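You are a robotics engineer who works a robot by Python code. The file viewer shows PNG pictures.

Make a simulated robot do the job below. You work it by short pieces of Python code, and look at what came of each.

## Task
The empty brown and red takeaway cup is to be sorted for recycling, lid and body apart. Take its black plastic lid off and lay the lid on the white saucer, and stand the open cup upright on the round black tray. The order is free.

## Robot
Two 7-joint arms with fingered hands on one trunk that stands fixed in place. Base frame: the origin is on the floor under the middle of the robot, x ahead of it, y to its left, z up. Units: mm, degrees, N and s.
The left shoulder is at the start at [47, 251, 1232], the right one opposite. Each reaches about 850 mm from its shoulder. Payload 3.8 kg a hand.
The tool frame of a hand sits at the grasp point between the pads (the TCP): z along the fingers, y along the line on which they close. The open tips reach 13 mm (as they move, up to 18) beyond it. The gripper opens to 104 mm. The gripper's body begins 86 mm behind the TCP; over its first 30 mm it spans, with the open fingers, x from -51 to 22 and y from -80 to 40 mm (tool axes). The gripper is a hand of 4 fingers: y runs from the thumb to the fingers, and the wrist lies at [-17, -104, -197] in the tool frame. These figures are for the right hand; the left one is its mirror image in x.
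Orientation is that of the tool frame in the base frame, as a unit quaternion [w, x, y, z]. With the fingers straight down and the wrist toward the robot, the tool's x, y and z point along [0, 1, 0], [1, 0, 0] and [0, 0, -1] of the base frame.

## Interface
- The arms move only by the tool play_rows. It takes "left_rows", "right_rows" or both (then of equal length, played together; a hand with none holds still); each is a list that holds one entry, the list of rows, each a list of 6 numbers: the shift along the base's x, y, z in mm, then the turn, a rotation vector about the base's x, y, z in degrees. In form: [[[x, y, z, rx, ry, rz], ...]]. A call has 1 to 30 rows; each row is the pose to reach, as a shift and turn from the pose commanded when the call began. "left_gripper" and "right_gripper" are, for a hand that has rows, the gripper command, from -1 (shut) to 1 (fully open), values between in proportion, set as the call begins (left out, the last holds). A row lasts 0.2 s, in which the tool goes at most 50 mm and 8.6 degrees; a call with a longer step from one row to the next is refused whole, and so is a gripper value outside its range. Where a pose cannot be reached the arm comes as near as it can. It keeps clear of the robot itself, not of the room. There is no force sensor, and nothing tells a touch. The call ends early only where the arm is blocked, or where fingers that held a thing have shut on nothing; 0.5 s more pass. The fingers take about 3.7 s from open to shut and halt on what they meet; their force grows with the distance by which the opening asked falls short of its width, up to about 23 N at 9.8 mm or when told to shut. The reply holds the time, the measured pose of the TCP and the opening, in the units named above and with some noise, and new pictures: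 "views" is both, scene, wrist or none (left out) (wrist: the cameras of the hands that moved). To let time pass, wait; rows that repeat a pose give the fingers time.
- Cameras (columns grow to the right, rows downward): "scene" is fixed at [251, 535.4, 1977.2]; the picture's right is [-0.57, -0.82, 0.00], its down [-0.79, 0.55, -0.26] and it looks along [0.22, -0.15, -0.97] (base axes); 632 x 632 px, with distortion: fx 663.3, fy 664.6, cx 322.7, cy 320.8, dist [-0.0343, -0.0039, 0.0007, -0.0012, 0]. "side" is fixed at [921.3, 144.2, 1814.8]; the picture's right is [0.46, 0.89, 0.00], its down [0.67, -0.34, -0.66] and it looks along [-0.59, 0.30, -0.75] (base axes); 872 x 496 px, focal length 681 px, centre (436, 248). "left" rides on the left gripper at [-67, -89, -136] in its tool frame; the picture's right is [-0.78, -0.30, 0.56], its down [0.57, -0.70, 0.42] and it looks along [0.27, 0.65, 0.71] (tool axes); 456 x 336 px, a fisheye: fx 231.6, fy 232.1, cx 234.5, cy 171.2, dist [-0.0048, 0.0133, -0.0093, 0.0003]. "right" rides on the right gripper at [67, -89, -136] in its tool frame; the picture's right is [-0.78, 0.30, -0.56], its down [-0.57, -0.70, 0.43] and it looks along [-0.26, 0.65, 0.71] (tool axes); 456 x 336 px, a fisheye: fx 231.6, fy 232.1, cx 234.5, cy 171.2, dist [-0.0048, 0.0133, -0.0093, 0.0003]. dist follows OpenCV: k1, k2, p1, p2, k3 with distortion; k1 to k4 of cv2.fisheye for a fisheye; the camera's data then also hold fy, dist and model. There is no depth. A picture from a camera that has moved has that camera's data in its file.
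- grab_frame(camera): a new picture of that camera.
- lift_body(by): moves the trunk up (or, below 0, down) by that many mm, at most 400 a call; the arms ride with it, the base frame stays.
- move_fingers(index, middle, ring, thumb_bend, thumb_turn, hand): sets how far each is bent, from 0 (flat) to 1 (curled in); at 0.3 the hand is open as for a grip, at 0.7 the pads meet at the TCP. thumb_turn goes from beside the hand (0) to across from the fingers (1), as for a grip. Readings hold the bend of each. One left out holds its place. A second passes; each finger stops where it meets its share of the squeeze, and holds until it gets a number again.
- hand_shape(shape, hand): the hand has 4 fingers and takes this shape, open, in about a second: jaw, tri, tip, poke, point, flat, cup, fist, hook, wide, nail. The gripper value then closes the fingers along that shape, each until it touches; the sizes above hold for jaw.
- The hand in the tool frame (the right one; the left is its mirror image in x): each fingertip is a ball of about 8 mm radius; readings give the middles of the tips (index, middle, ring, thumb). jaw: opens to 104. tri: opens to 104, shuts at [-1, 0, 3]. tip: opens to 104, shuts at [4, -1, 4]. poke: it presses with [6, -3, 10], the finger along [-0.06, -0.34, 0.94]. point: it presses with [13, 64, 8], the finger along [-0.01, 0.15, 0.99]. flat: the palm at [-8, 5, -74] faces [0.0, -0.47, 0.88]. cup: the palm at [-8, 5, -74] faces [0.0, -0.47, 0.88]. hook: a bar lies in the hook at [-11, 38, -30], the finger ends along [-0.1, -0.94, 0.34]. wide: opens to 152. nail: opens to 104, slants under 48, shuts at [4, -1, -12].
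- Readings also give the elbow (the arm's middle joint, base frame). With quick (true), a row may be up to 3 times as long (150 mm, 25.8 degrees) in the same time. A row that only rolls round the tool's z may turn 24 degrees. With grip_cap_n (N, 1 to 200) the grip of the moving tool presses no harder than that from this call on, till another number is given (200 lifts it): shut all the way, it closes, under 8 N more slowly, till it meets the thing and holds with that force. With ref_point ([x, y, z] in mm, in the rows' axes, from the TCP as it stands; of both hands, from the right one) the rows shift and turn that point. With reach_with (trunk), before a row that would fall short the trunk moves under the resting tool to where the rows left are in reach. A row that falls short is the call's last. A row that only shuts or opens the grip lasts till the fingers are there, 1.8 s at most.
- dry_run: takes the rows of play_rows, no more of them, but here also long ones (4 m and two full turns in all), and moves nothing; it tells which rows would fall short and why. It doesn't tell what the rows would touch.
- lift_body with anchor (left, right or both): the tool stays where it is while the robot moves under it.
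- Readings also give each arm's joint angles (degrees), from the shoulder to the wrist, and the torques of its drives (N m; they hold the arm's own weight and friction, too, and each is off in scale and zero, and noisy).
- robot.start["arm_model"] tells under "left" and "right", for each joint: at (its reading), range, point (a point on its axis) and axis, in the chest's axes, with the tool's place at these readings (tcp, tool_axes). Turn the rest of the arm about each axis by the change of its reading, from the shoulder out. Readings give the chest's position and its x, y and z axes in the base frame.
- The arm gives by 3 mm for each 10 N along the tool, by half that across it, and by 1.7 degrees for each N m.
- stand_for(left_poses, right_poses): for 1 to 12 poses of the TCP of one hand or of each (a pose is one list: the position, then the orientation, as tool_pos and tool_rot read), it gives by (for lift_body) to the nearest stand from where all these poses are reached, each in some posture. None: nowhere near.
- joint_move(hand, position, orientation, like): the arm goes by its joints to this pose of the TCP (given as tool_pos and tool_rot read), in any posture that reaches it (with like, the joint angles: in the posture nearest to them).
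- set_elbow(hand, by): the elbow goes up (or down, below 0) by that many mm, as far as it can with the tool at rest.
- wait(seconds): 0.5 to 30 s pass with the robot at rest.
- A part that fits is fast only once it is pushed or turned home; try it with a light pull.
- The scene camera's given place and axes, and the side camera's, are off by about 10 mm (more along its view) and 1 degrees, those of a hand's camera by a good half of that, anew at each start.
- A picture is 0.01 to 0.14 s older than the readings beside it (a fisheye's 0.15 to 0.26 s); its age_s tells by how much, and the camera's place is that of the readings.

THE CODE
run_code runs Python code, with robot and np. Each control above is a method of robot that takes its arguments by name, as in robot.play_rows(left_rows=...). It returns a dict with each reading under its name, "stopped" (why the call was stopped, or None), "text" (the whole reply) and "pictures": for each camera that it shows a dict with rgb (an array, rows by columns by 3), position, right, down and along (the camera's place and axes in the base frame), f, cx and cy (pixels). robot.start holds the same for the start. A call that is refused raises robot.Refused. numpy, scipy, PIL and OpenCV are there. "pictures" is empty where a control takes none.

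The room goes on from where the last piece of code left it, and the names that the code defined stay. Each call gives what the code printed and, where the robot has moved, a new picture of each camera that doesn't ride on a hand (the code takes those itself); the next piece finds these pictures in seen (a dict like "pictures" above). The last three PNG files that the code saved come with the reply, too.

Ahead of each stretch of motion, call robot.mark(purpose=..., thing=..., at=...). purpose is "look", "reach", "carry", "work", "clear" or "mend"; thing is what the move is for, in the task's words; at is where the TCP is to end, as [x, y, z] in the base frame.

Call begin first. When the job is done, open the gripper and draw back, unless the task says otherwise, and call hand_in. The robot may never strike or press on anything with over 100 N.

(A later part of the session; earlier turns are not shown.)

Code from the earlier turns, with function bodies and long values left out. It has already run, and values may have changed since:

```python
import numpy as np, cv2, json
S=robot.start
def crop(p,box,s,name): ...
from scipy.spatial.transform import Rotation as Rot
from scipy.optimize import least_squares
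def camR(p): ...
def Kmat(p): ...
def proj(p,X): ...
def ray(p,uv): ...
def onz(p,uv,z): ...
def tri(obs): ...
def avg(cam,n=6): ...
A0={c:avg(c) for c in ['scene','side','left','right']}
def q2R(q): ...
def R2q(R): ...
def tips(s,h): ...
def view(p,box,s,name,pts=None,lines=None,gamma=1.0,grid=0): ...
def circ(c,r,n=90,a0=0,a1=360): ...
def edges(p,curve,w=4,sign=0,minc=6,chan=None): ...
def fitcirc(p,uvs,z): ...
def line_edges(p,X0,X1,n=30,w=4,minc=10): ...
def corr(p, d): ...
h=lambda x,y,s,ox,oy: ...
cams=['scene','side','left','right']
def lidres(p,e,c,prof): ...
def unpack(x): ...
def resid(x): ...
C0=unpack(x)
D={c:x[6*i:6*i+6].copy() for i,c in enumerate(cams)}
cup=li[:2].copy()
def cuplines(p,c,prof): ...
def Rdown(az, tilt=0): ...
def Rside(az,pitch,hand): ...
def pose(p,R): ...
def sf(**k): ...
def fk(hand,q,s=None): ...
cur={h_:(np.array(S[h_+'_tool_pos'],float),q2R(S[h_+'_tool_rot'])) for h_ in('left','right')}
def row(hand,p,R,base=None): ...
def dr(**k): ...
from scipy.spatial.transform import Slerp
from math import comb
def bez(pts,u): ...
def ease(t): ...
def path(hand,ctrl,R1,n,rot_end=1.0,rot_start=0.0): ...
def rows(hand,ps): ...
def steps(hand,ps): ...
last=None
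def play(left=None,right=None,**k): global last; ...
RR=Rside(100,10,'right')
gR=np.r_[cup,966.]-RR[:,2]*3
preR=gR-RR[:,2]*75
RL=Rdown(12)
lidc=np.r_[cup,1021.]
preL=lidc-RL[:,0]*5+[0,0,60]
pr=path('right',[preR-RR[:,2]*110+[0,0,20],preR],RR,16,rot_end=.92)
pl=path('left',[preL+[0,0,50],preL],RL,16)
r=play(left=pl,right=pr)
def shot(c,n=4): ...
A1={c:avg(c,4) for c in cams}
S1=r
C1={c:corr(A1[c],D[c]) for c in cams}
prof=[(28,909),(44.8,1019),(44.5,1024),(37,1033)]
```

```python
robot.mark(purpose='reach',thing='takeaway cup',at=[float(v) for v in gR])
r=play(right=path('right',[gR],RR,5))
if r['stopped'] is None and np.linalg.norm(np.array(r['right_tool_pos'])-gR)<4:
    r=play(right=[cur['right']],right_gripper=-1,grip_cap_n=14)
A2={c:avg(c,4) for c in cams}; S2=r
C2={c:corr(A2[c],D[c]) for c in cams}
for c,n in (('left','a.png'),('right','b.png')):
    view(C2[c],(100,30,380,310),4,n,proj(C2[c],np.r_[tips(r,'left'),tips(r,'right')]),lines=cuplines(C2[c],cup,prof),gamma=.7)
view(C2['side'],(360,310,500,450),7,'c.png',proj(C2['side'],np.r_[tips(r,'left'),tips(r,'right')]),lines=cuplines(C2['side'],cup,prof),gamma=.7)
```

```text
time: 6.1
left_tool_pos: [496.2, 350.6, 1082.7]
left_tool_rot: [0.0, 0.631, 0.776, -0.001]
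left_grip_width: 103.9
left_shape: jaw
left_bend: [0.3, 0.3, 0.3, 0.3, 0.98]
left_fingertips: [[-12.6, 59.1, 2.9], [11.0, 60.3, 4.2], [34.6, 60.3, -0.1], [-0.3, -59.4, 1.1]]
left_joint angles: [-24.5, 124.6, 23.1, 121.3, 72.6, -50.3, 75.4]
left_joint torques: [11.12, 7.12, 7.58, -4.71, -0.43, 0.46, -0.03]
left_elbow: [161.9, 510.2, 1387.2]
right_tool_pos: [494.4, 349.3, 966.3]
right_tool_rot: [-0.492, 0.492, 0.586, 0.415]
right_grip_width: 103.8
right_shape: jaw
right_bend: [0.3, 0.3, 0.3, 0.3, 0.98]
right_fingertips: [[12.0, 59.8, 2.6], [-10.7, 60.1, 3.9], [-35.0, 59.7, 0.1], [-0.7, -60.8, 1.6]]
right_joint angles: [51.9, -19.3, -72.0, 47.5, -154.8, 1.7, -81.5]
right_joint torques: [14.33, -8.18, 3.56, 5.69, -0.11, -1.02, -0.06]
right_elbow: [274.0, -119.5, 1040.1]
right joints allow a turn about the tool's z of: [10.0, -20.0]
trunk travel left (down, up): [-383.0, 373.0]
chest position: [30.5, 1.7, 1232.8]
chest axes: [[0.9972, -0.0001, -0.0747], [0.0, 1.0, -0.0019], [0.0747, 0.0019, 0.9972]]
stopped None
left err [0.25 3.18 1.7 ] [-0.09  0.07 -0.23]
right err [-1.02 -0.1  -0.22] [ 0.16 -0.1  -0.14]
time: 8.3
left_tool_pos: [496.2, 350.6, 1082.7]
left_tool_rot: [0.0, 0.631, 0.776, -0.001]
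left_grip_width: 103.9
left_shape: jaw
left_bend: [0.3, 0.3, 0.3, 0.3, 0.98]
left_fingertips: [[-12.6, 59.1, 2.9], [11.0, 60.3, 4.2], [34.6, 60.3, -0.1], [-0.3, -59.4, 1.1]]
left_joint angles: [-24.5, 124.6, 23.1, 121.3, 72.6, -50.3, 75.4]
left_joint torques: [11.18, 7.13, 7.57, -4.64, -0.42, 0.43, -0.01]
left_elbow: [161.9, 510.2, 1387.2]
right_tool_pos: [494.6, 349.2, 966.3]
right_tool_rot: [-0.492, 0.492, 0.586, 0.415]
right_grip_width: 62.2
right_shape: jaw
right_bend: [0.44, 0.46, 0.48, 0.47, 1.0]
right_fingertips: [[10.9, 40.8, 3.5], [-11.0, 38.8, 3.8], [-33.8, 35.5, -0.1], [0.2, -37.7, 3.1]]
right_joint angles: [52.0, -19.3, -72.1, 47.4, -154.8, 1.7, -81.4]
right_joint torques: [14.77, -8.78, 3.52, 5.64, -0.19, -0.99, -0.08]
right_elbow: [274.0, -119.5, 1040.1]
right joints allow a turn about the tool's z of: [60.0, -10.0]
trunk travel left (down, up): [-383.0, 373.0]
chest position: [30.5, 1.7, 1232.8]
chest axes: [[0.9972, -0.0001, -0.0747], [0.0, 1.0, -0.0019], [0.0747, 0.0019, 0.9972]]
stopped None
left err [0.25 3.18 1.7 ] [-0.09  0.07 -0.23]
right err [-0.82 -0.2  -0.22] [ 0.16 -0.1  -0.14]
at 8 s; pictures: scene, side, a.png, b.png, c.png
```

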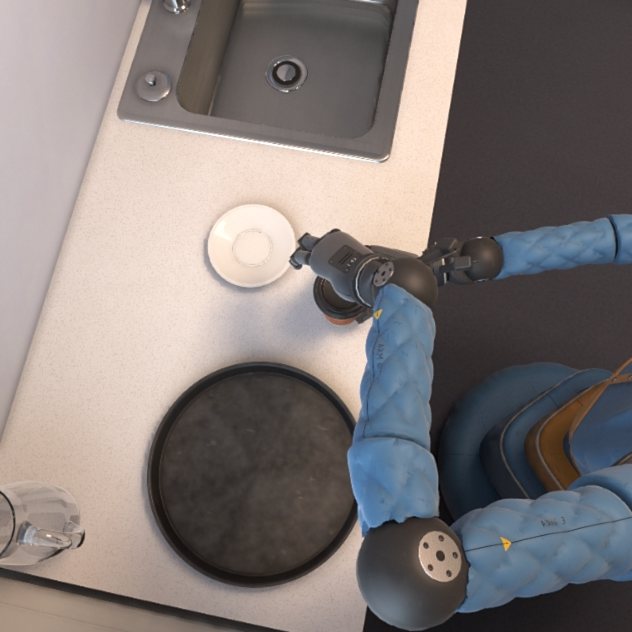

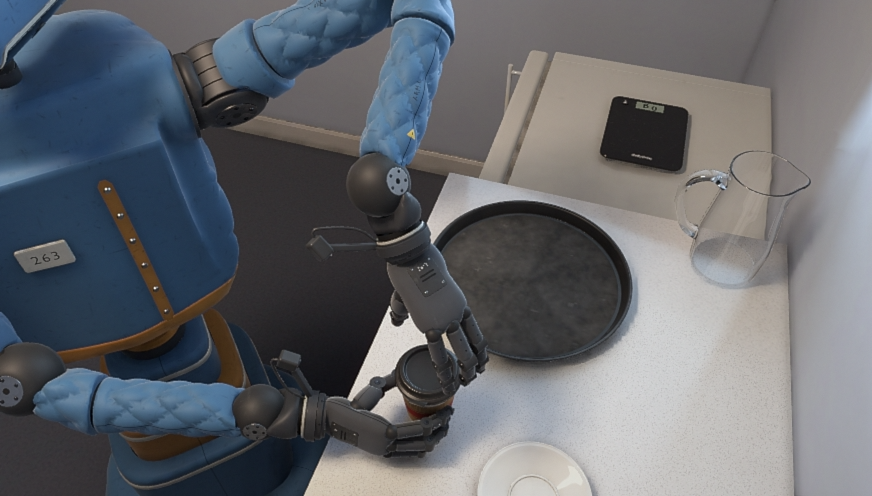

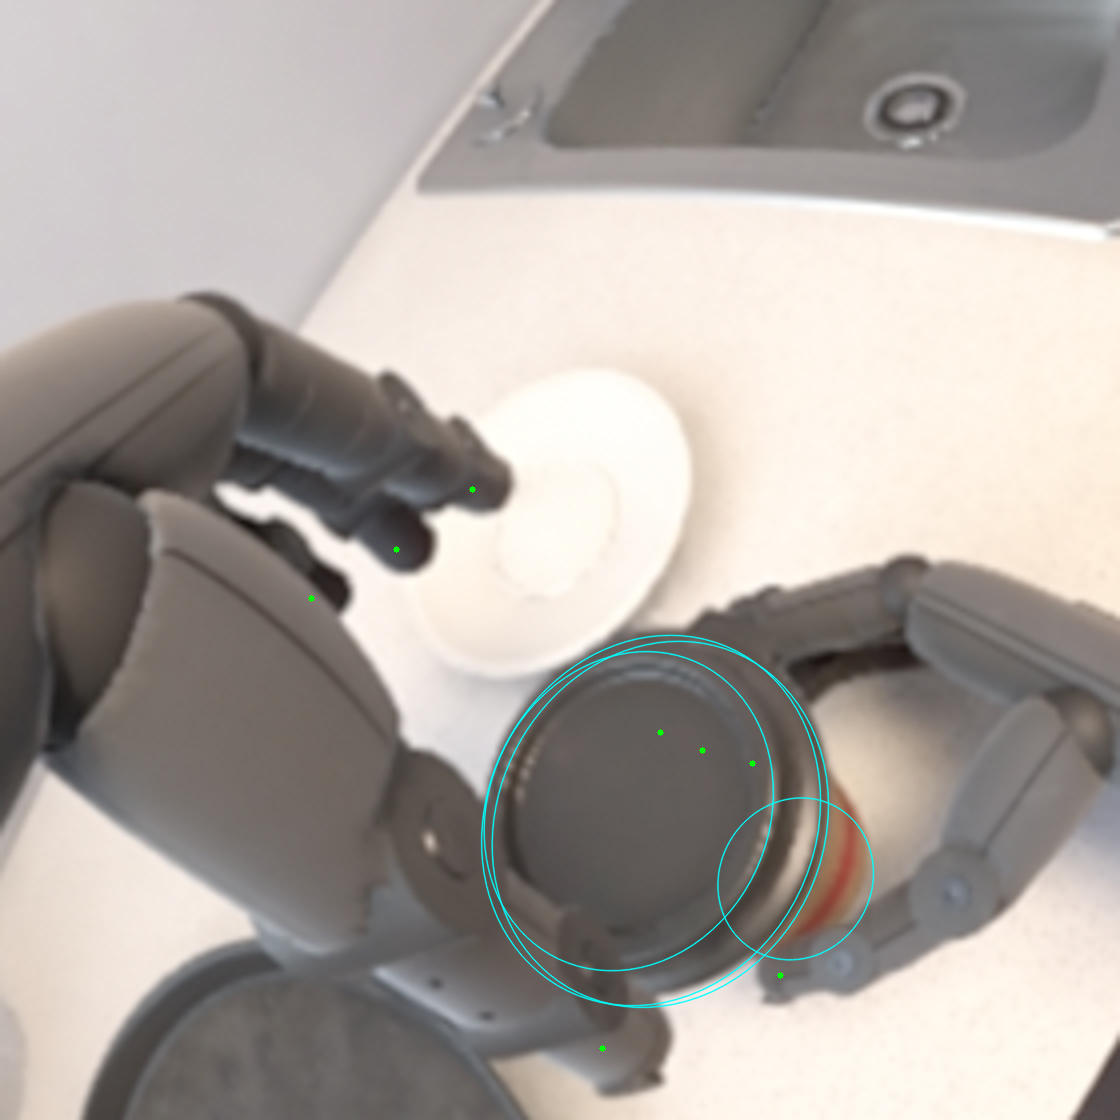

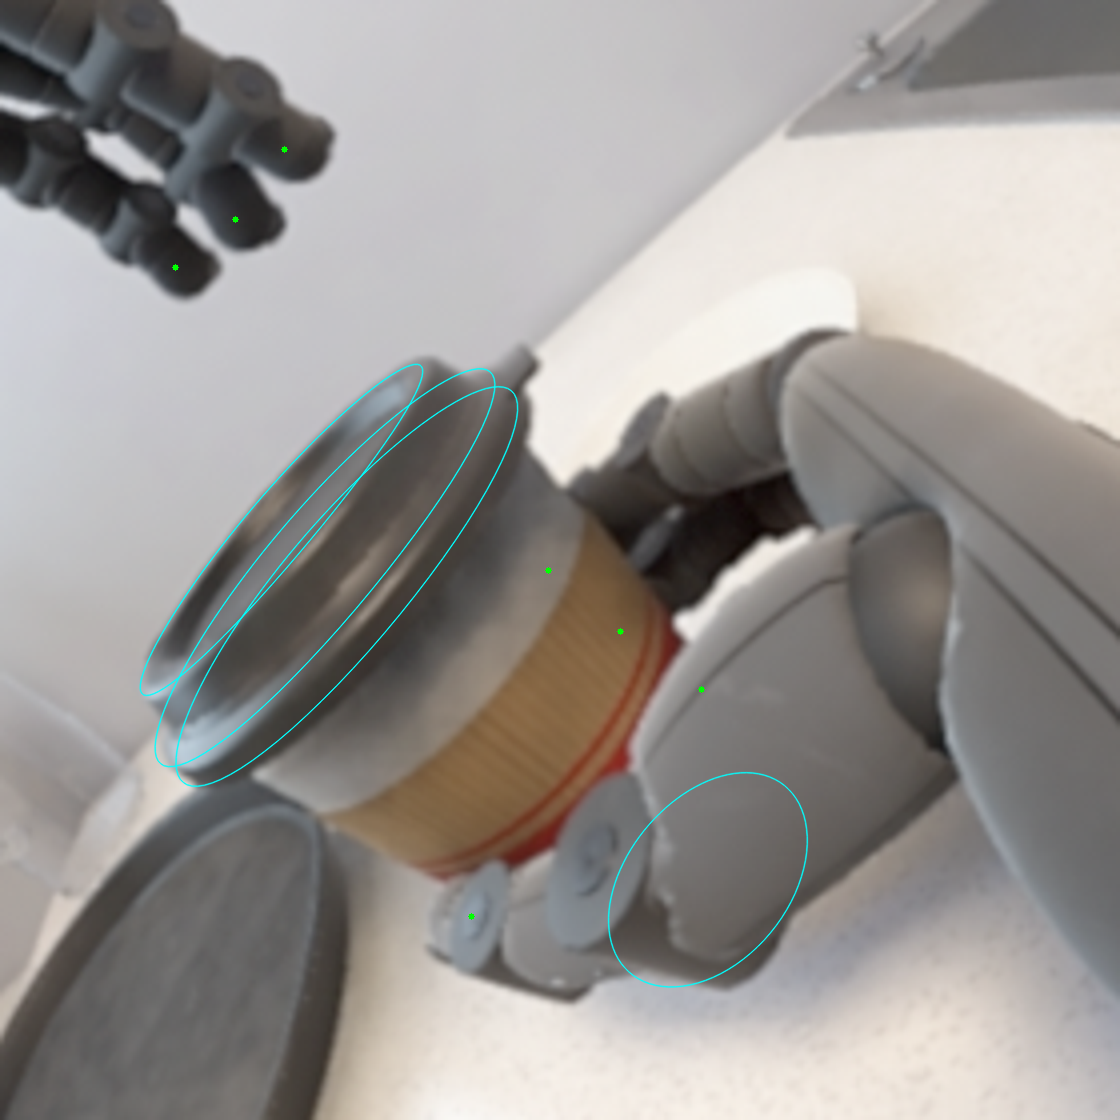

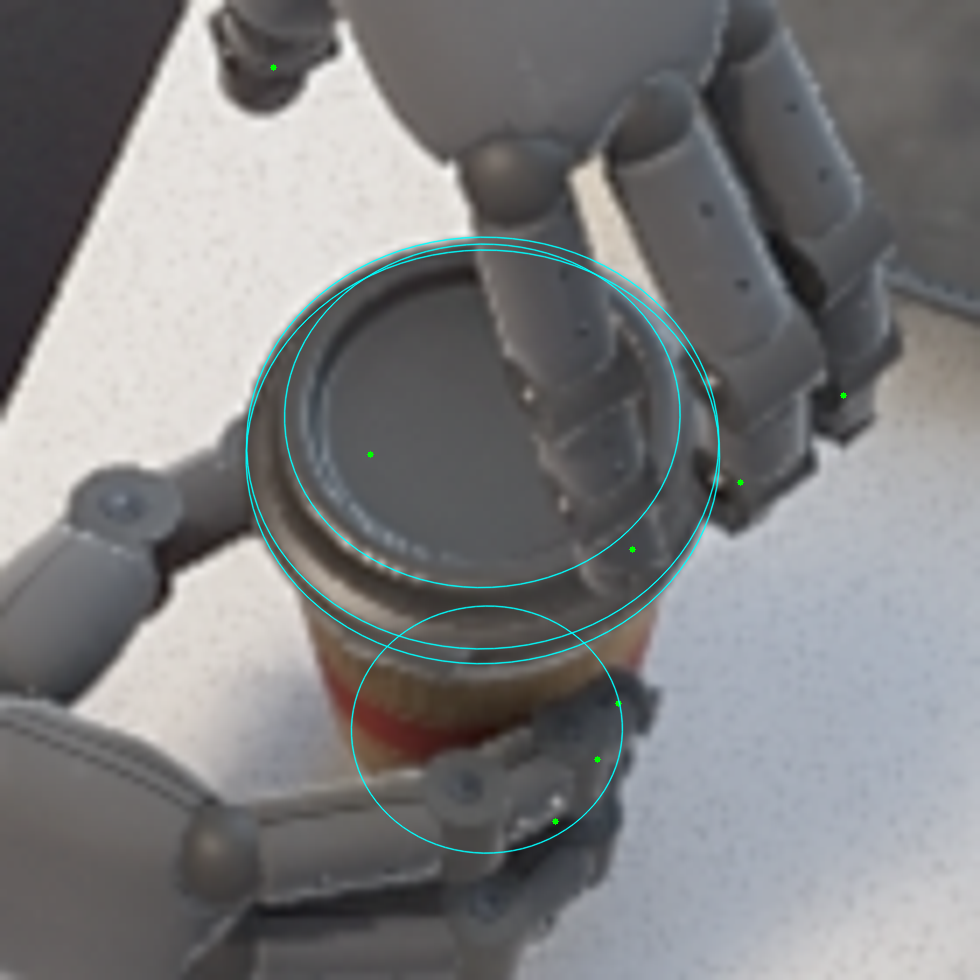

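```python
camT={'left':np.array([-67,-89,-136.]),'right':np.array([67,-89,-136.])}
for nm,A,s,cm in (('0',A0,S,{'left':S['left_tool_pos'],'right':S['right_tool_pos']}),('1',A1,S1,{'left':preL,'right':preR}),('2',A2,S2,{'left':preL,'right':gR})):
    for hd in ('left','right'):
        R=q2R(s[hd+'_tool_rot']); t=A[hd]['position']-R@camT[hd]
        print(nm,hd,'cam-derived - cmd',t-cm[hd],'read - cmd',np.array(s[hd+'_tool_pos'])-cm[hd],'fk-cmd',fk(hd,s[hd+'_joint angles'],s)[0]-cm[hd])
print([robot.grab_frame(camera='left')['pictures']['left']['position'] for i in range(3)])
view(C2['right'],(0,0,260,260),4,'a.png',proj(C2['right'],tips(S2,'left')),gamma=.6)
view(C2['right'],(125,105,245,235),8,'b.png',gamma=.6)
view(C2['left'],(205,170,325,290),8,'c.png',gamma=.8)
```

```text
0 left cam-derived - cmd [0.11 2.03 1.88] read - cmd [0. 0. 0.] fk-cmd [-3.44 -0.49  2.62]
0 right cam-derived - cmd [1.41 1.41 1.27] read - cmd [0. 0. 0.] fk-cmd [-3.94 -1.99  3.26]
1 left cam-derived - cmd [1.71 2.72 2.  ] read - cmd [ 0.05  1.88 -1.6 ] fk-cmd [-3.85 -0.23  2.89]
1 right cam-derived - cmd [ 0.94 -1.34 -0.68] read - cmd [ 0.35 -1.46 -1.04] fk-cmd [-2.91 -2.8   3.37]
2 left cam-derived - cmd [1.74 2.01 1.78] read - cmd [0.25 3.18 1.7 ] fk-cmd [-2.69  0.42  3.95]
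2 right cam-derived - cmd [ 1.28 -1.72  1.98] read - cmd [-0.82 -0.2  -0.22] fk-cmd [-3.38 -3.2   3.97]
[array([ 424.4,  265.9, 1219. ]), array([ 424.4,  265.9, 1219. ]), array([ 424.4,  265.9, 1219. ])]
at 8 s; pictures: a.png, b.png, c.png
```

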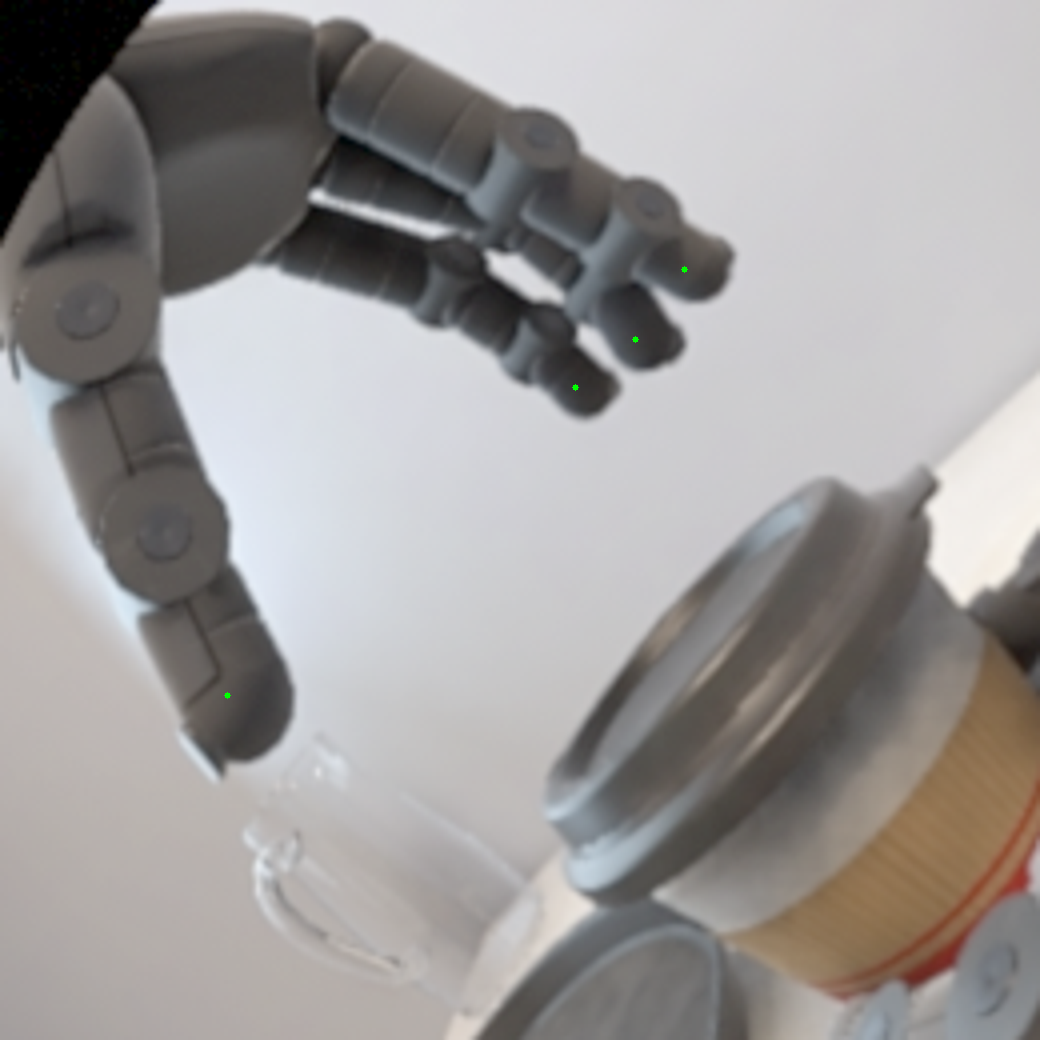

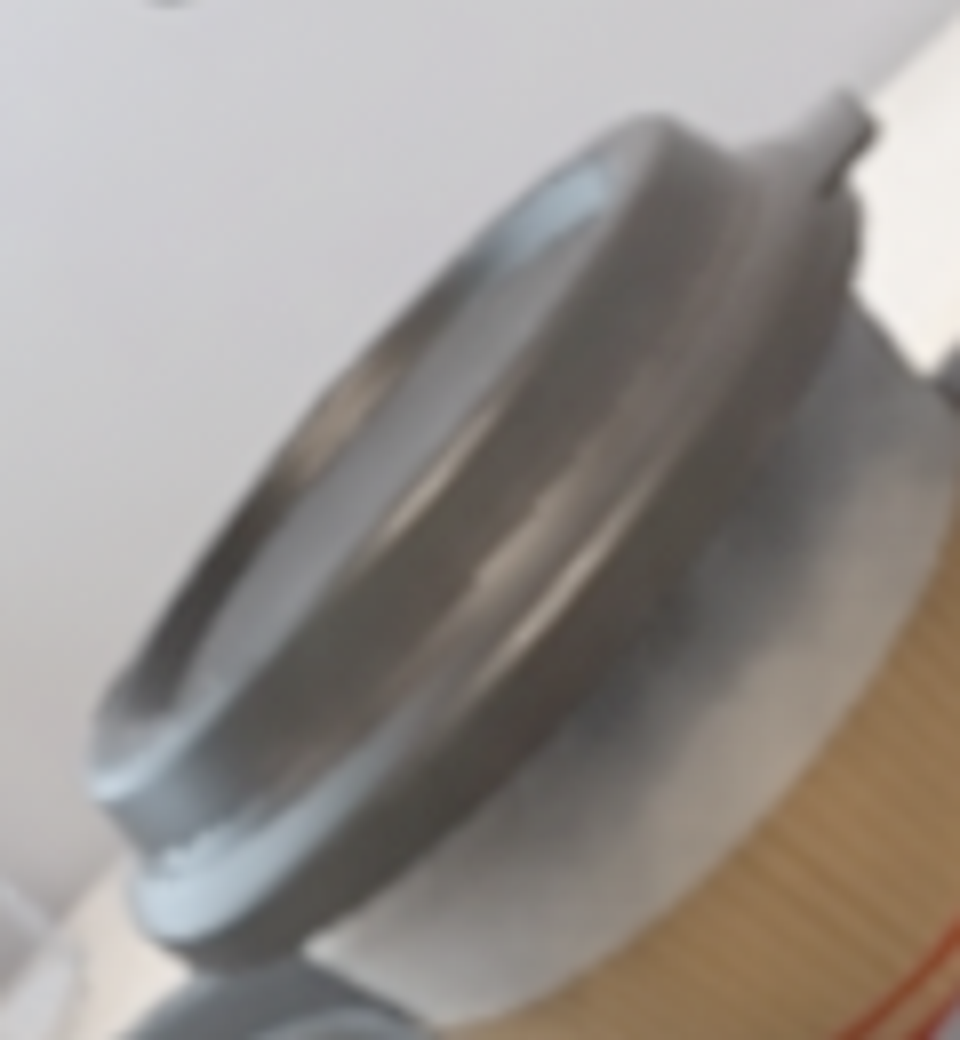

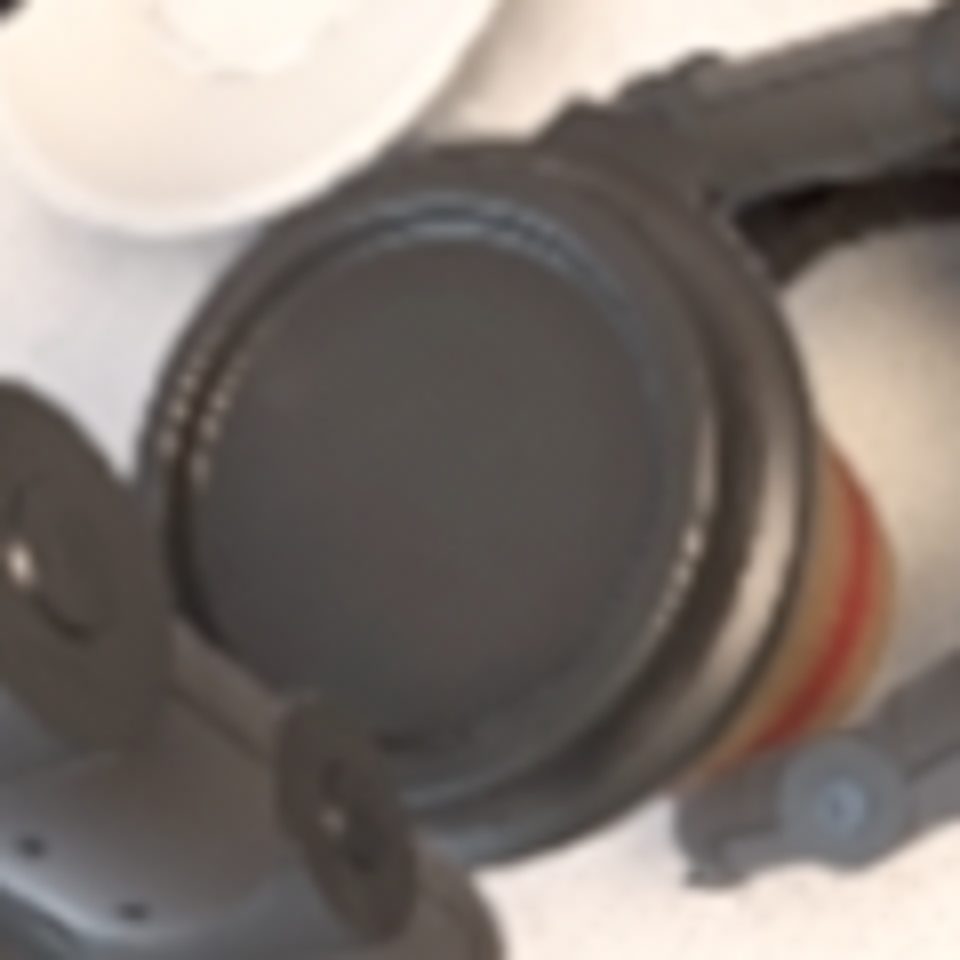

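```python
TL=preL+np.array(S2['left_fingertips'])@RL.T   # in the left hand's commanded frame
obs=[('right',h(698,268,4,0,0),0),('right',h(647,337,4,0,0),1),('right',h(585,388,4,0,0),2),('right',h(240,707,4,0,0),3),
('left',h(325,165,4,140,110),0),('left',h(246,222,4,140,110),1),('left',h(163,270,4,140,110),2),('left',h(465,715,4,140,110),3),
('side',h(261,73,7,360,310),3),('side',h(620,556,7,360,310),0),('side',h(729,488,7,360,310),1)]
H=lambda L,s,ox,oy:np.array([h(a,b,s,ox,oy) for a,b in L])
ed=[('right','bot',H([(230,974),(300,948),(350,918),(440,846),(520,768),(858,250)],8,125,105)),
('right','top',H([(92,740),(150,645),(250,490),(330,385),(450,265),(550,170),(640,116),(600,230),(500,405),(380,555),(200,730)],8,125,105)),
('right','wide',H([(133,910),(180,945),(330,820),(480,685),(620,530),(850,195)],8,125,105)),
('left','wide',H([(785,300),(808,385),(818,470),(803,600),(755,700),(672,795),(580,845),(500,866),(500,140)],8,205,170)),
('left','top',H([(135,460),(160,370),(205,295),(718,450),(690,590)],8,205,170))]
e=edges(C2['side'],proj(C2['side'],circ([*cup,1021.5],44.8,16,-150,-80)),w=2,sign=1,minc=25); ed.append(('side','wide',e))
def res2(x):
    Cc={c:corr(C2[c],x[6*i:6*i+6]) for i,c in enumerate(['left','right','side'])}
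    r=[x[:18]/np.tile([2.5,2.5,2.5,.4,.4,.4],3)]
    for c,uv,i in obs: r.append((proj(Cc[c],TL[i])[0]-uv)/1.)
    m={'bot':(x[20],x[21]),'wide':(x[22],x[23]),'top':(x[24],x[25])}
    for c,k,e in ed:
        cv=proj(Cc[c],circ([x[18],x[19],m[k][1]],m[k][0],721)); t=np.gradient(cv,axis=0); t/=np.linalg.norm(t,axis=1)[:,None]
        j=np.linalg.norm(e[:,None]-cv[None],axis=2).argmin(1); d=e-cv[j]; r.append((d[:,0]*t[j,1]-d[:,1]*t[j,0])/.8)
    r.append([(x[22]-44.8)/.4,(x[20]-44.2)/.7])
    return np.concatenate(r)
s2=least_squares(res2,np.r_[np.zeros(18),cup,44,1017,44.8,1022,37,1033],loss='soft_l1')
print(s2.x[:18].reshape(3,6),s2.x[18:],np.sqrt(np.diag(np.linalg.pinv(s2.jac.T@s2.jac)))[18:],s2.fun.std())
```

```text
[[ 0.14  1.31 -0.15 -0.04 -0.09  0.04]
 [-0.35 -0.59 -0.27  0.15  0.13 -0.12]
 [ 0.08  0.33 -0.04 -0.01  0.06 -0.06]] [ 495.22  350.33   44.1  1017.78   44.96 1023.24   37.58 1033.42] [0.51 0.63 0.57 0.8  0.34 0.7  0.46 0.54] 0.8118263122782218
at 8 s; pictures: none, as the robot has not moved
```

```python
lidL=np.array([495.2,350.3,1022.5])
RL2=RL@Rot.from_euler('y',-3,degrees=True).as_matrix()
gL=lidL-RL[:,0]*5
robot.mark(purpose='reach',thing='black plastic lid',at=[float(v) for v in gL])
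r=play(left=path('left',[gL+[0,0,25],gL],RL2,5,rot_end=.6))
def look(r,names=('left','right','side'),lines=None):
    A={c:avg(c,4) for c in cams}; C={c:corr(A[c],D[c]) for c in cams}
    bx={'left':((100,30,380,310),4),'right':((60,40,320,300),4),'side':((360,310,500,450),7)}
    for c,n in zip(names,'abc'):
        view(C[c],bx[c][0],bx[c][1],n+'.png',proj(C[c],tips(r,'left')),lines=None if lines is None else [proj(C[c],l) for l in lines],gamma=.65)
    return C
C3=look(r); S3=r
```

```text
time: 10.3
left_tool_pos: [495.5, 346.8, 1024.4]
left_tool_rot: [0.02, 0.63, 0.776, -0.017]
left_grip_width: 103.9
left_shape: jaw
left_bend: [0.3, 0.3, 0.3, 0.3, 0.98]
left_fingertips: [[-12.6, 59.1, 2.9], [11.0, 60.3, 4.2], [34.6, 60.3, -0.1], [-0.3, -59.4, 1.1]]
left_joint angles: [-33.0, 122.0, 22.6, 122.5, 60.2, -46.0, 84.7]
left_joint torques: [11.16, 7.24, 7.83, -3.64, -0.43, 0.34, -0.01]
left_elbow: [176.9, 514.7, 1359.2]
right_tool_pos: [494.5, 349.2, 966.3]
right_tool_rot: [-0.492, 0.492, 0.586, 0.415]
right_grip_width: 59.3
right_shape: jaw
right_bend: [0.45, 0.47, 0.49, 0.49, 0.99]
right_fingertips: [[10.2, 39.8, 4.0], [-11.6, 37.7, 4.3], [-32.5, 34.8, 0.4], [1.1, -36.7, 2.7]]
right_joint angles: [52.0, -19.3, -72.1, 47.4, -154.8, 1.7, -81.4]
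right_joint torques: [14.79, -8.58, 3.16, 4.7, -0.18, -0.89, -0.04]
right_elbow: [274.0, -119.5, 1040.1]
left joints allow a turn about the tool's z of: [20.0, -120.0]
trunk travel left (down, up): [-383.0, 373.0]
chest position: [30.4, 1.7, 1232.8]
chest axes: [[0.9972, -0.0001, -0.0746], [0.0, 1.0, -0.0019], [0.0746, 0.0019, 0.9972]]
stopped None
left err [-0.74  1.39  1.9 ] [-0.02  0.06 -0.15]
right err [-0.92 -0.2  -0.22] [ 0.16 -0.1  -0.14]
at 10 s; pictures: scene, side, a.png, b.png, c.png
```

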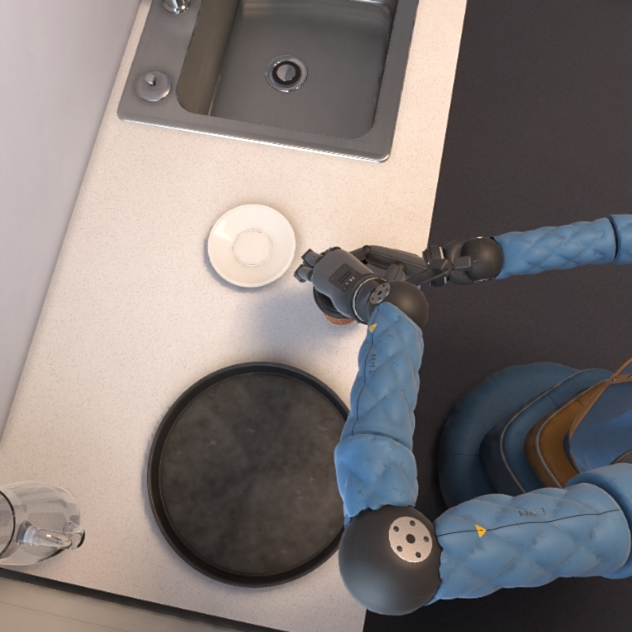

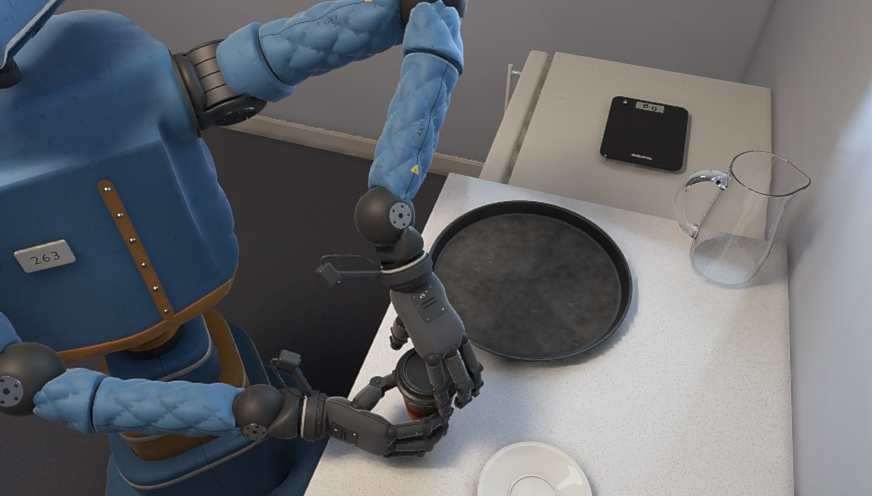

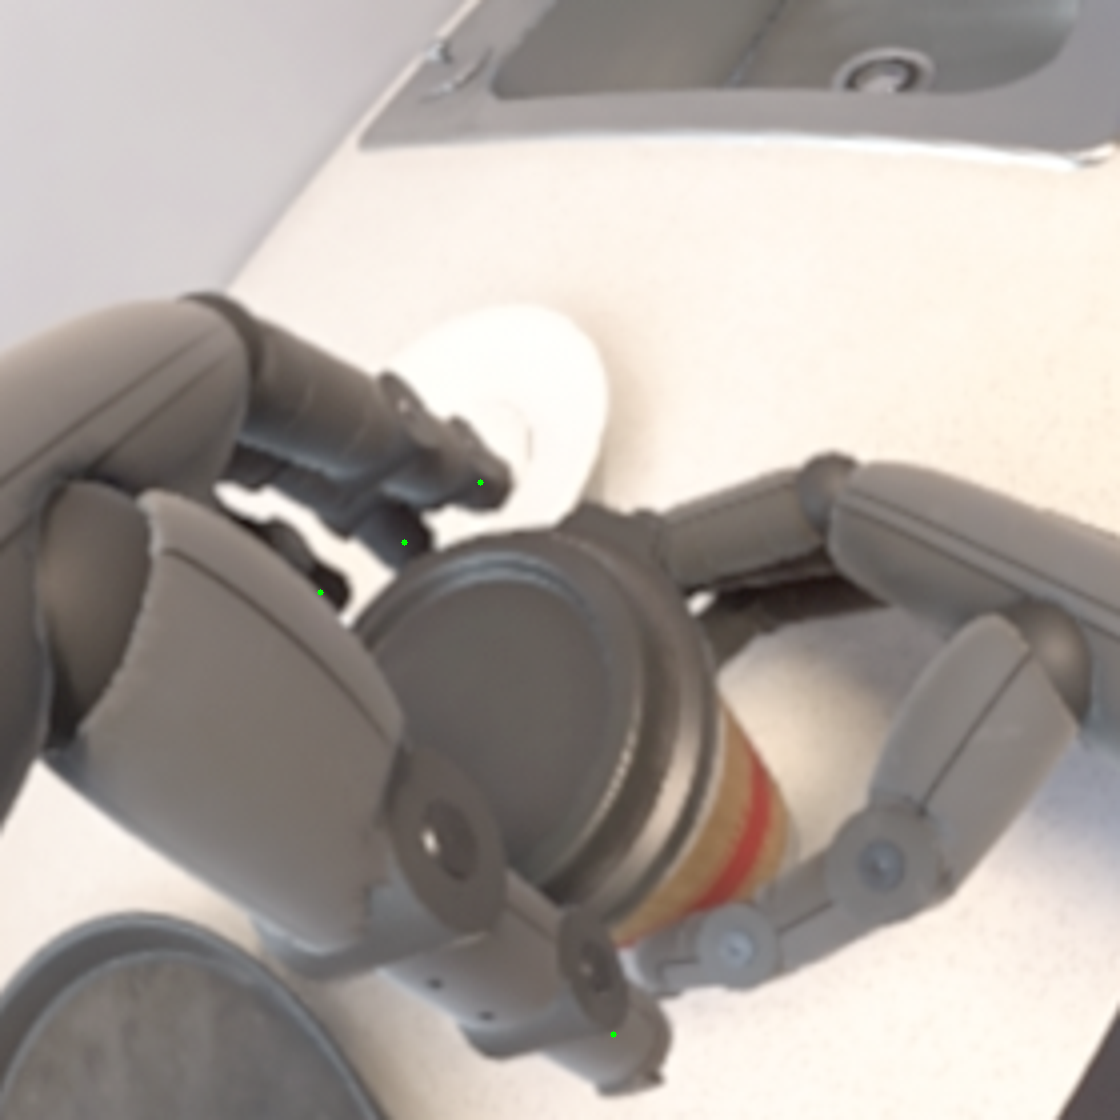

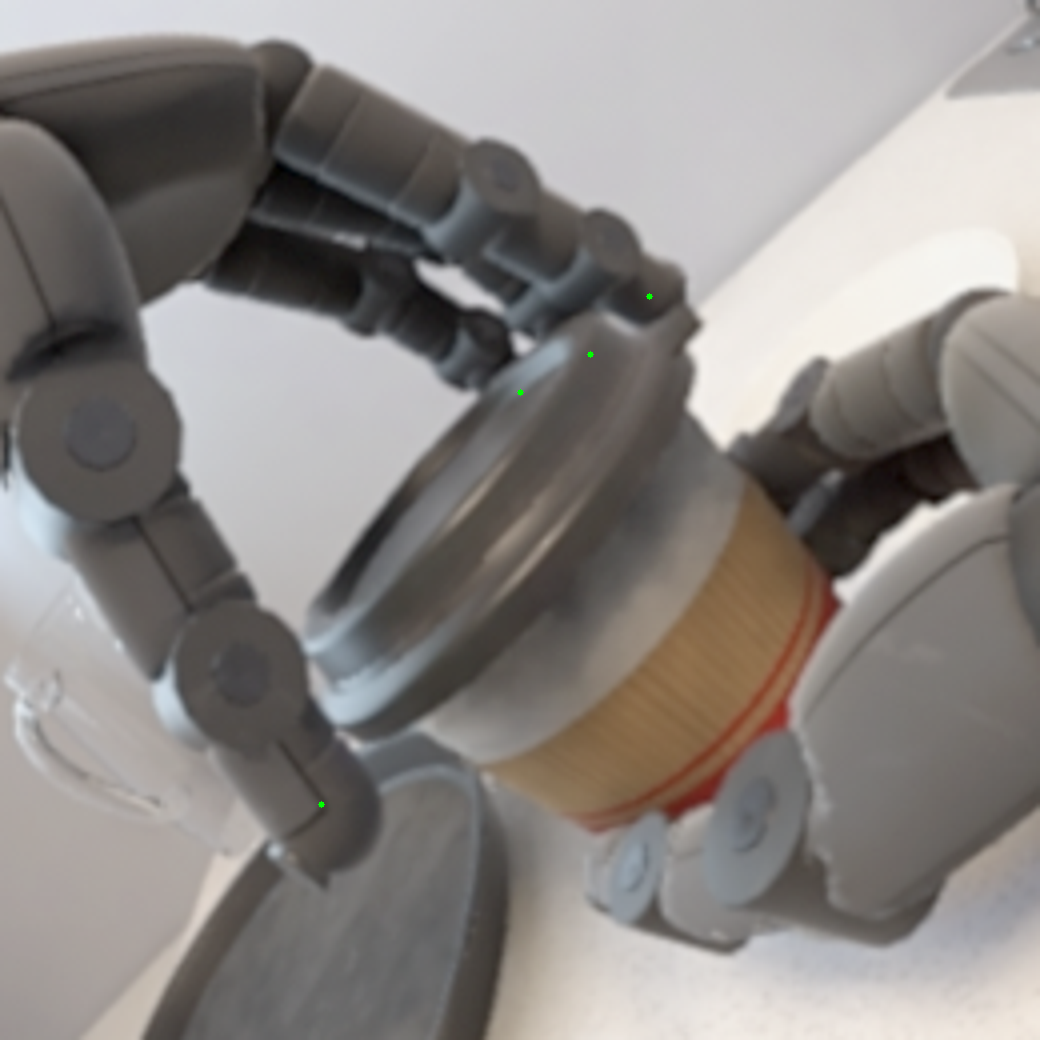

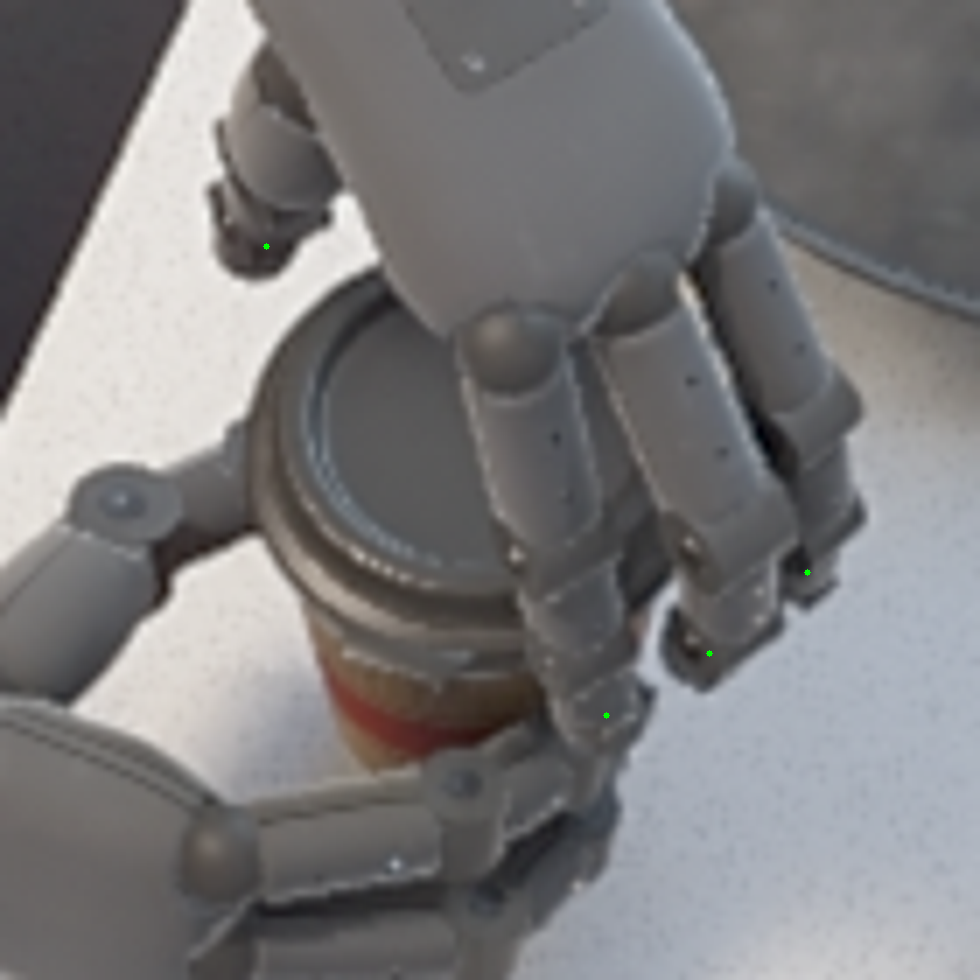

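```python
r=play(left=[cur['left']],left_gripper=-1,grip_cap_n=14)
C4=look(r); S4=r
```

```text
time: 11.8
left_tool_pos: [496.0, 346.6, 1024.5]
left_tool_rot: [0.019, 0.63, 0.776, -0.017]
left_grip_width: 88.3
left_shape: jaw
left_bend: [0.37, 0.35, 0.4, 0.37, 0.99]
left_fingertips: [[-11.1, 50.1, 4.2], [10.9, 53.3, 3.9], [33.2, 46.7, -0.2], [0.1, -50.9, 3.0]]
left_joint angles: [-33.1, 122.1, 22.7, 122.4, 60.4, -45.9, 84.6]
left_joint torques: [11.02, 7.11, 7.97, -4.19, -0.41, 0.37, -0.03]
left_elbow: [177.8, 519.6, 1359.5]
right_tool_pos: [494.5, 349.3, 966.4]
right_tool_rot: [-0.492, 0.492, 0.586, 0.415]
right_grip_width: 58.8
right_shape: jaw
right_bend: [0.45, 0.47, 0.49, 0.49, 1.0]
right_fingertips: [[10.2, 39.8, 4.0], [-11.6, 37.7, 4.3], [-32.5, 34.8, 0.4], [0.2, -37.1, 3.6]]
right_joint angles: [52.0, -19.3, -72.1, 47.4, -154.8, 1.7, -81.5]
right_joint torques: [14.26, -8.42, 3.09, 4.82, -0.05, -0.89, -0.01]
right_elbow: [274.0, -119.5, 1040.1]
left joints allow a turn about the tool's z of: [20.0, -120.0]
trunk travel left (down, up): [-383.0, 373.0]
chest position: [30.5, 1.7, 1232.8]
chest axes: [[0.9972, -0.0002, -0.0747], [0.0, 1.0, -0.0019], [0.0747, 0.0019, 0.9972]]
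stopped None
left err [-0.24  1.19  2.  ] [ 0.05  0.15 -0.15]
right err [-0.92 -0.1  -0.12] [ 0.16 -0.1  -0.14]
at 12 s; pictures: scene, side, a.png, b.png, c.png
```

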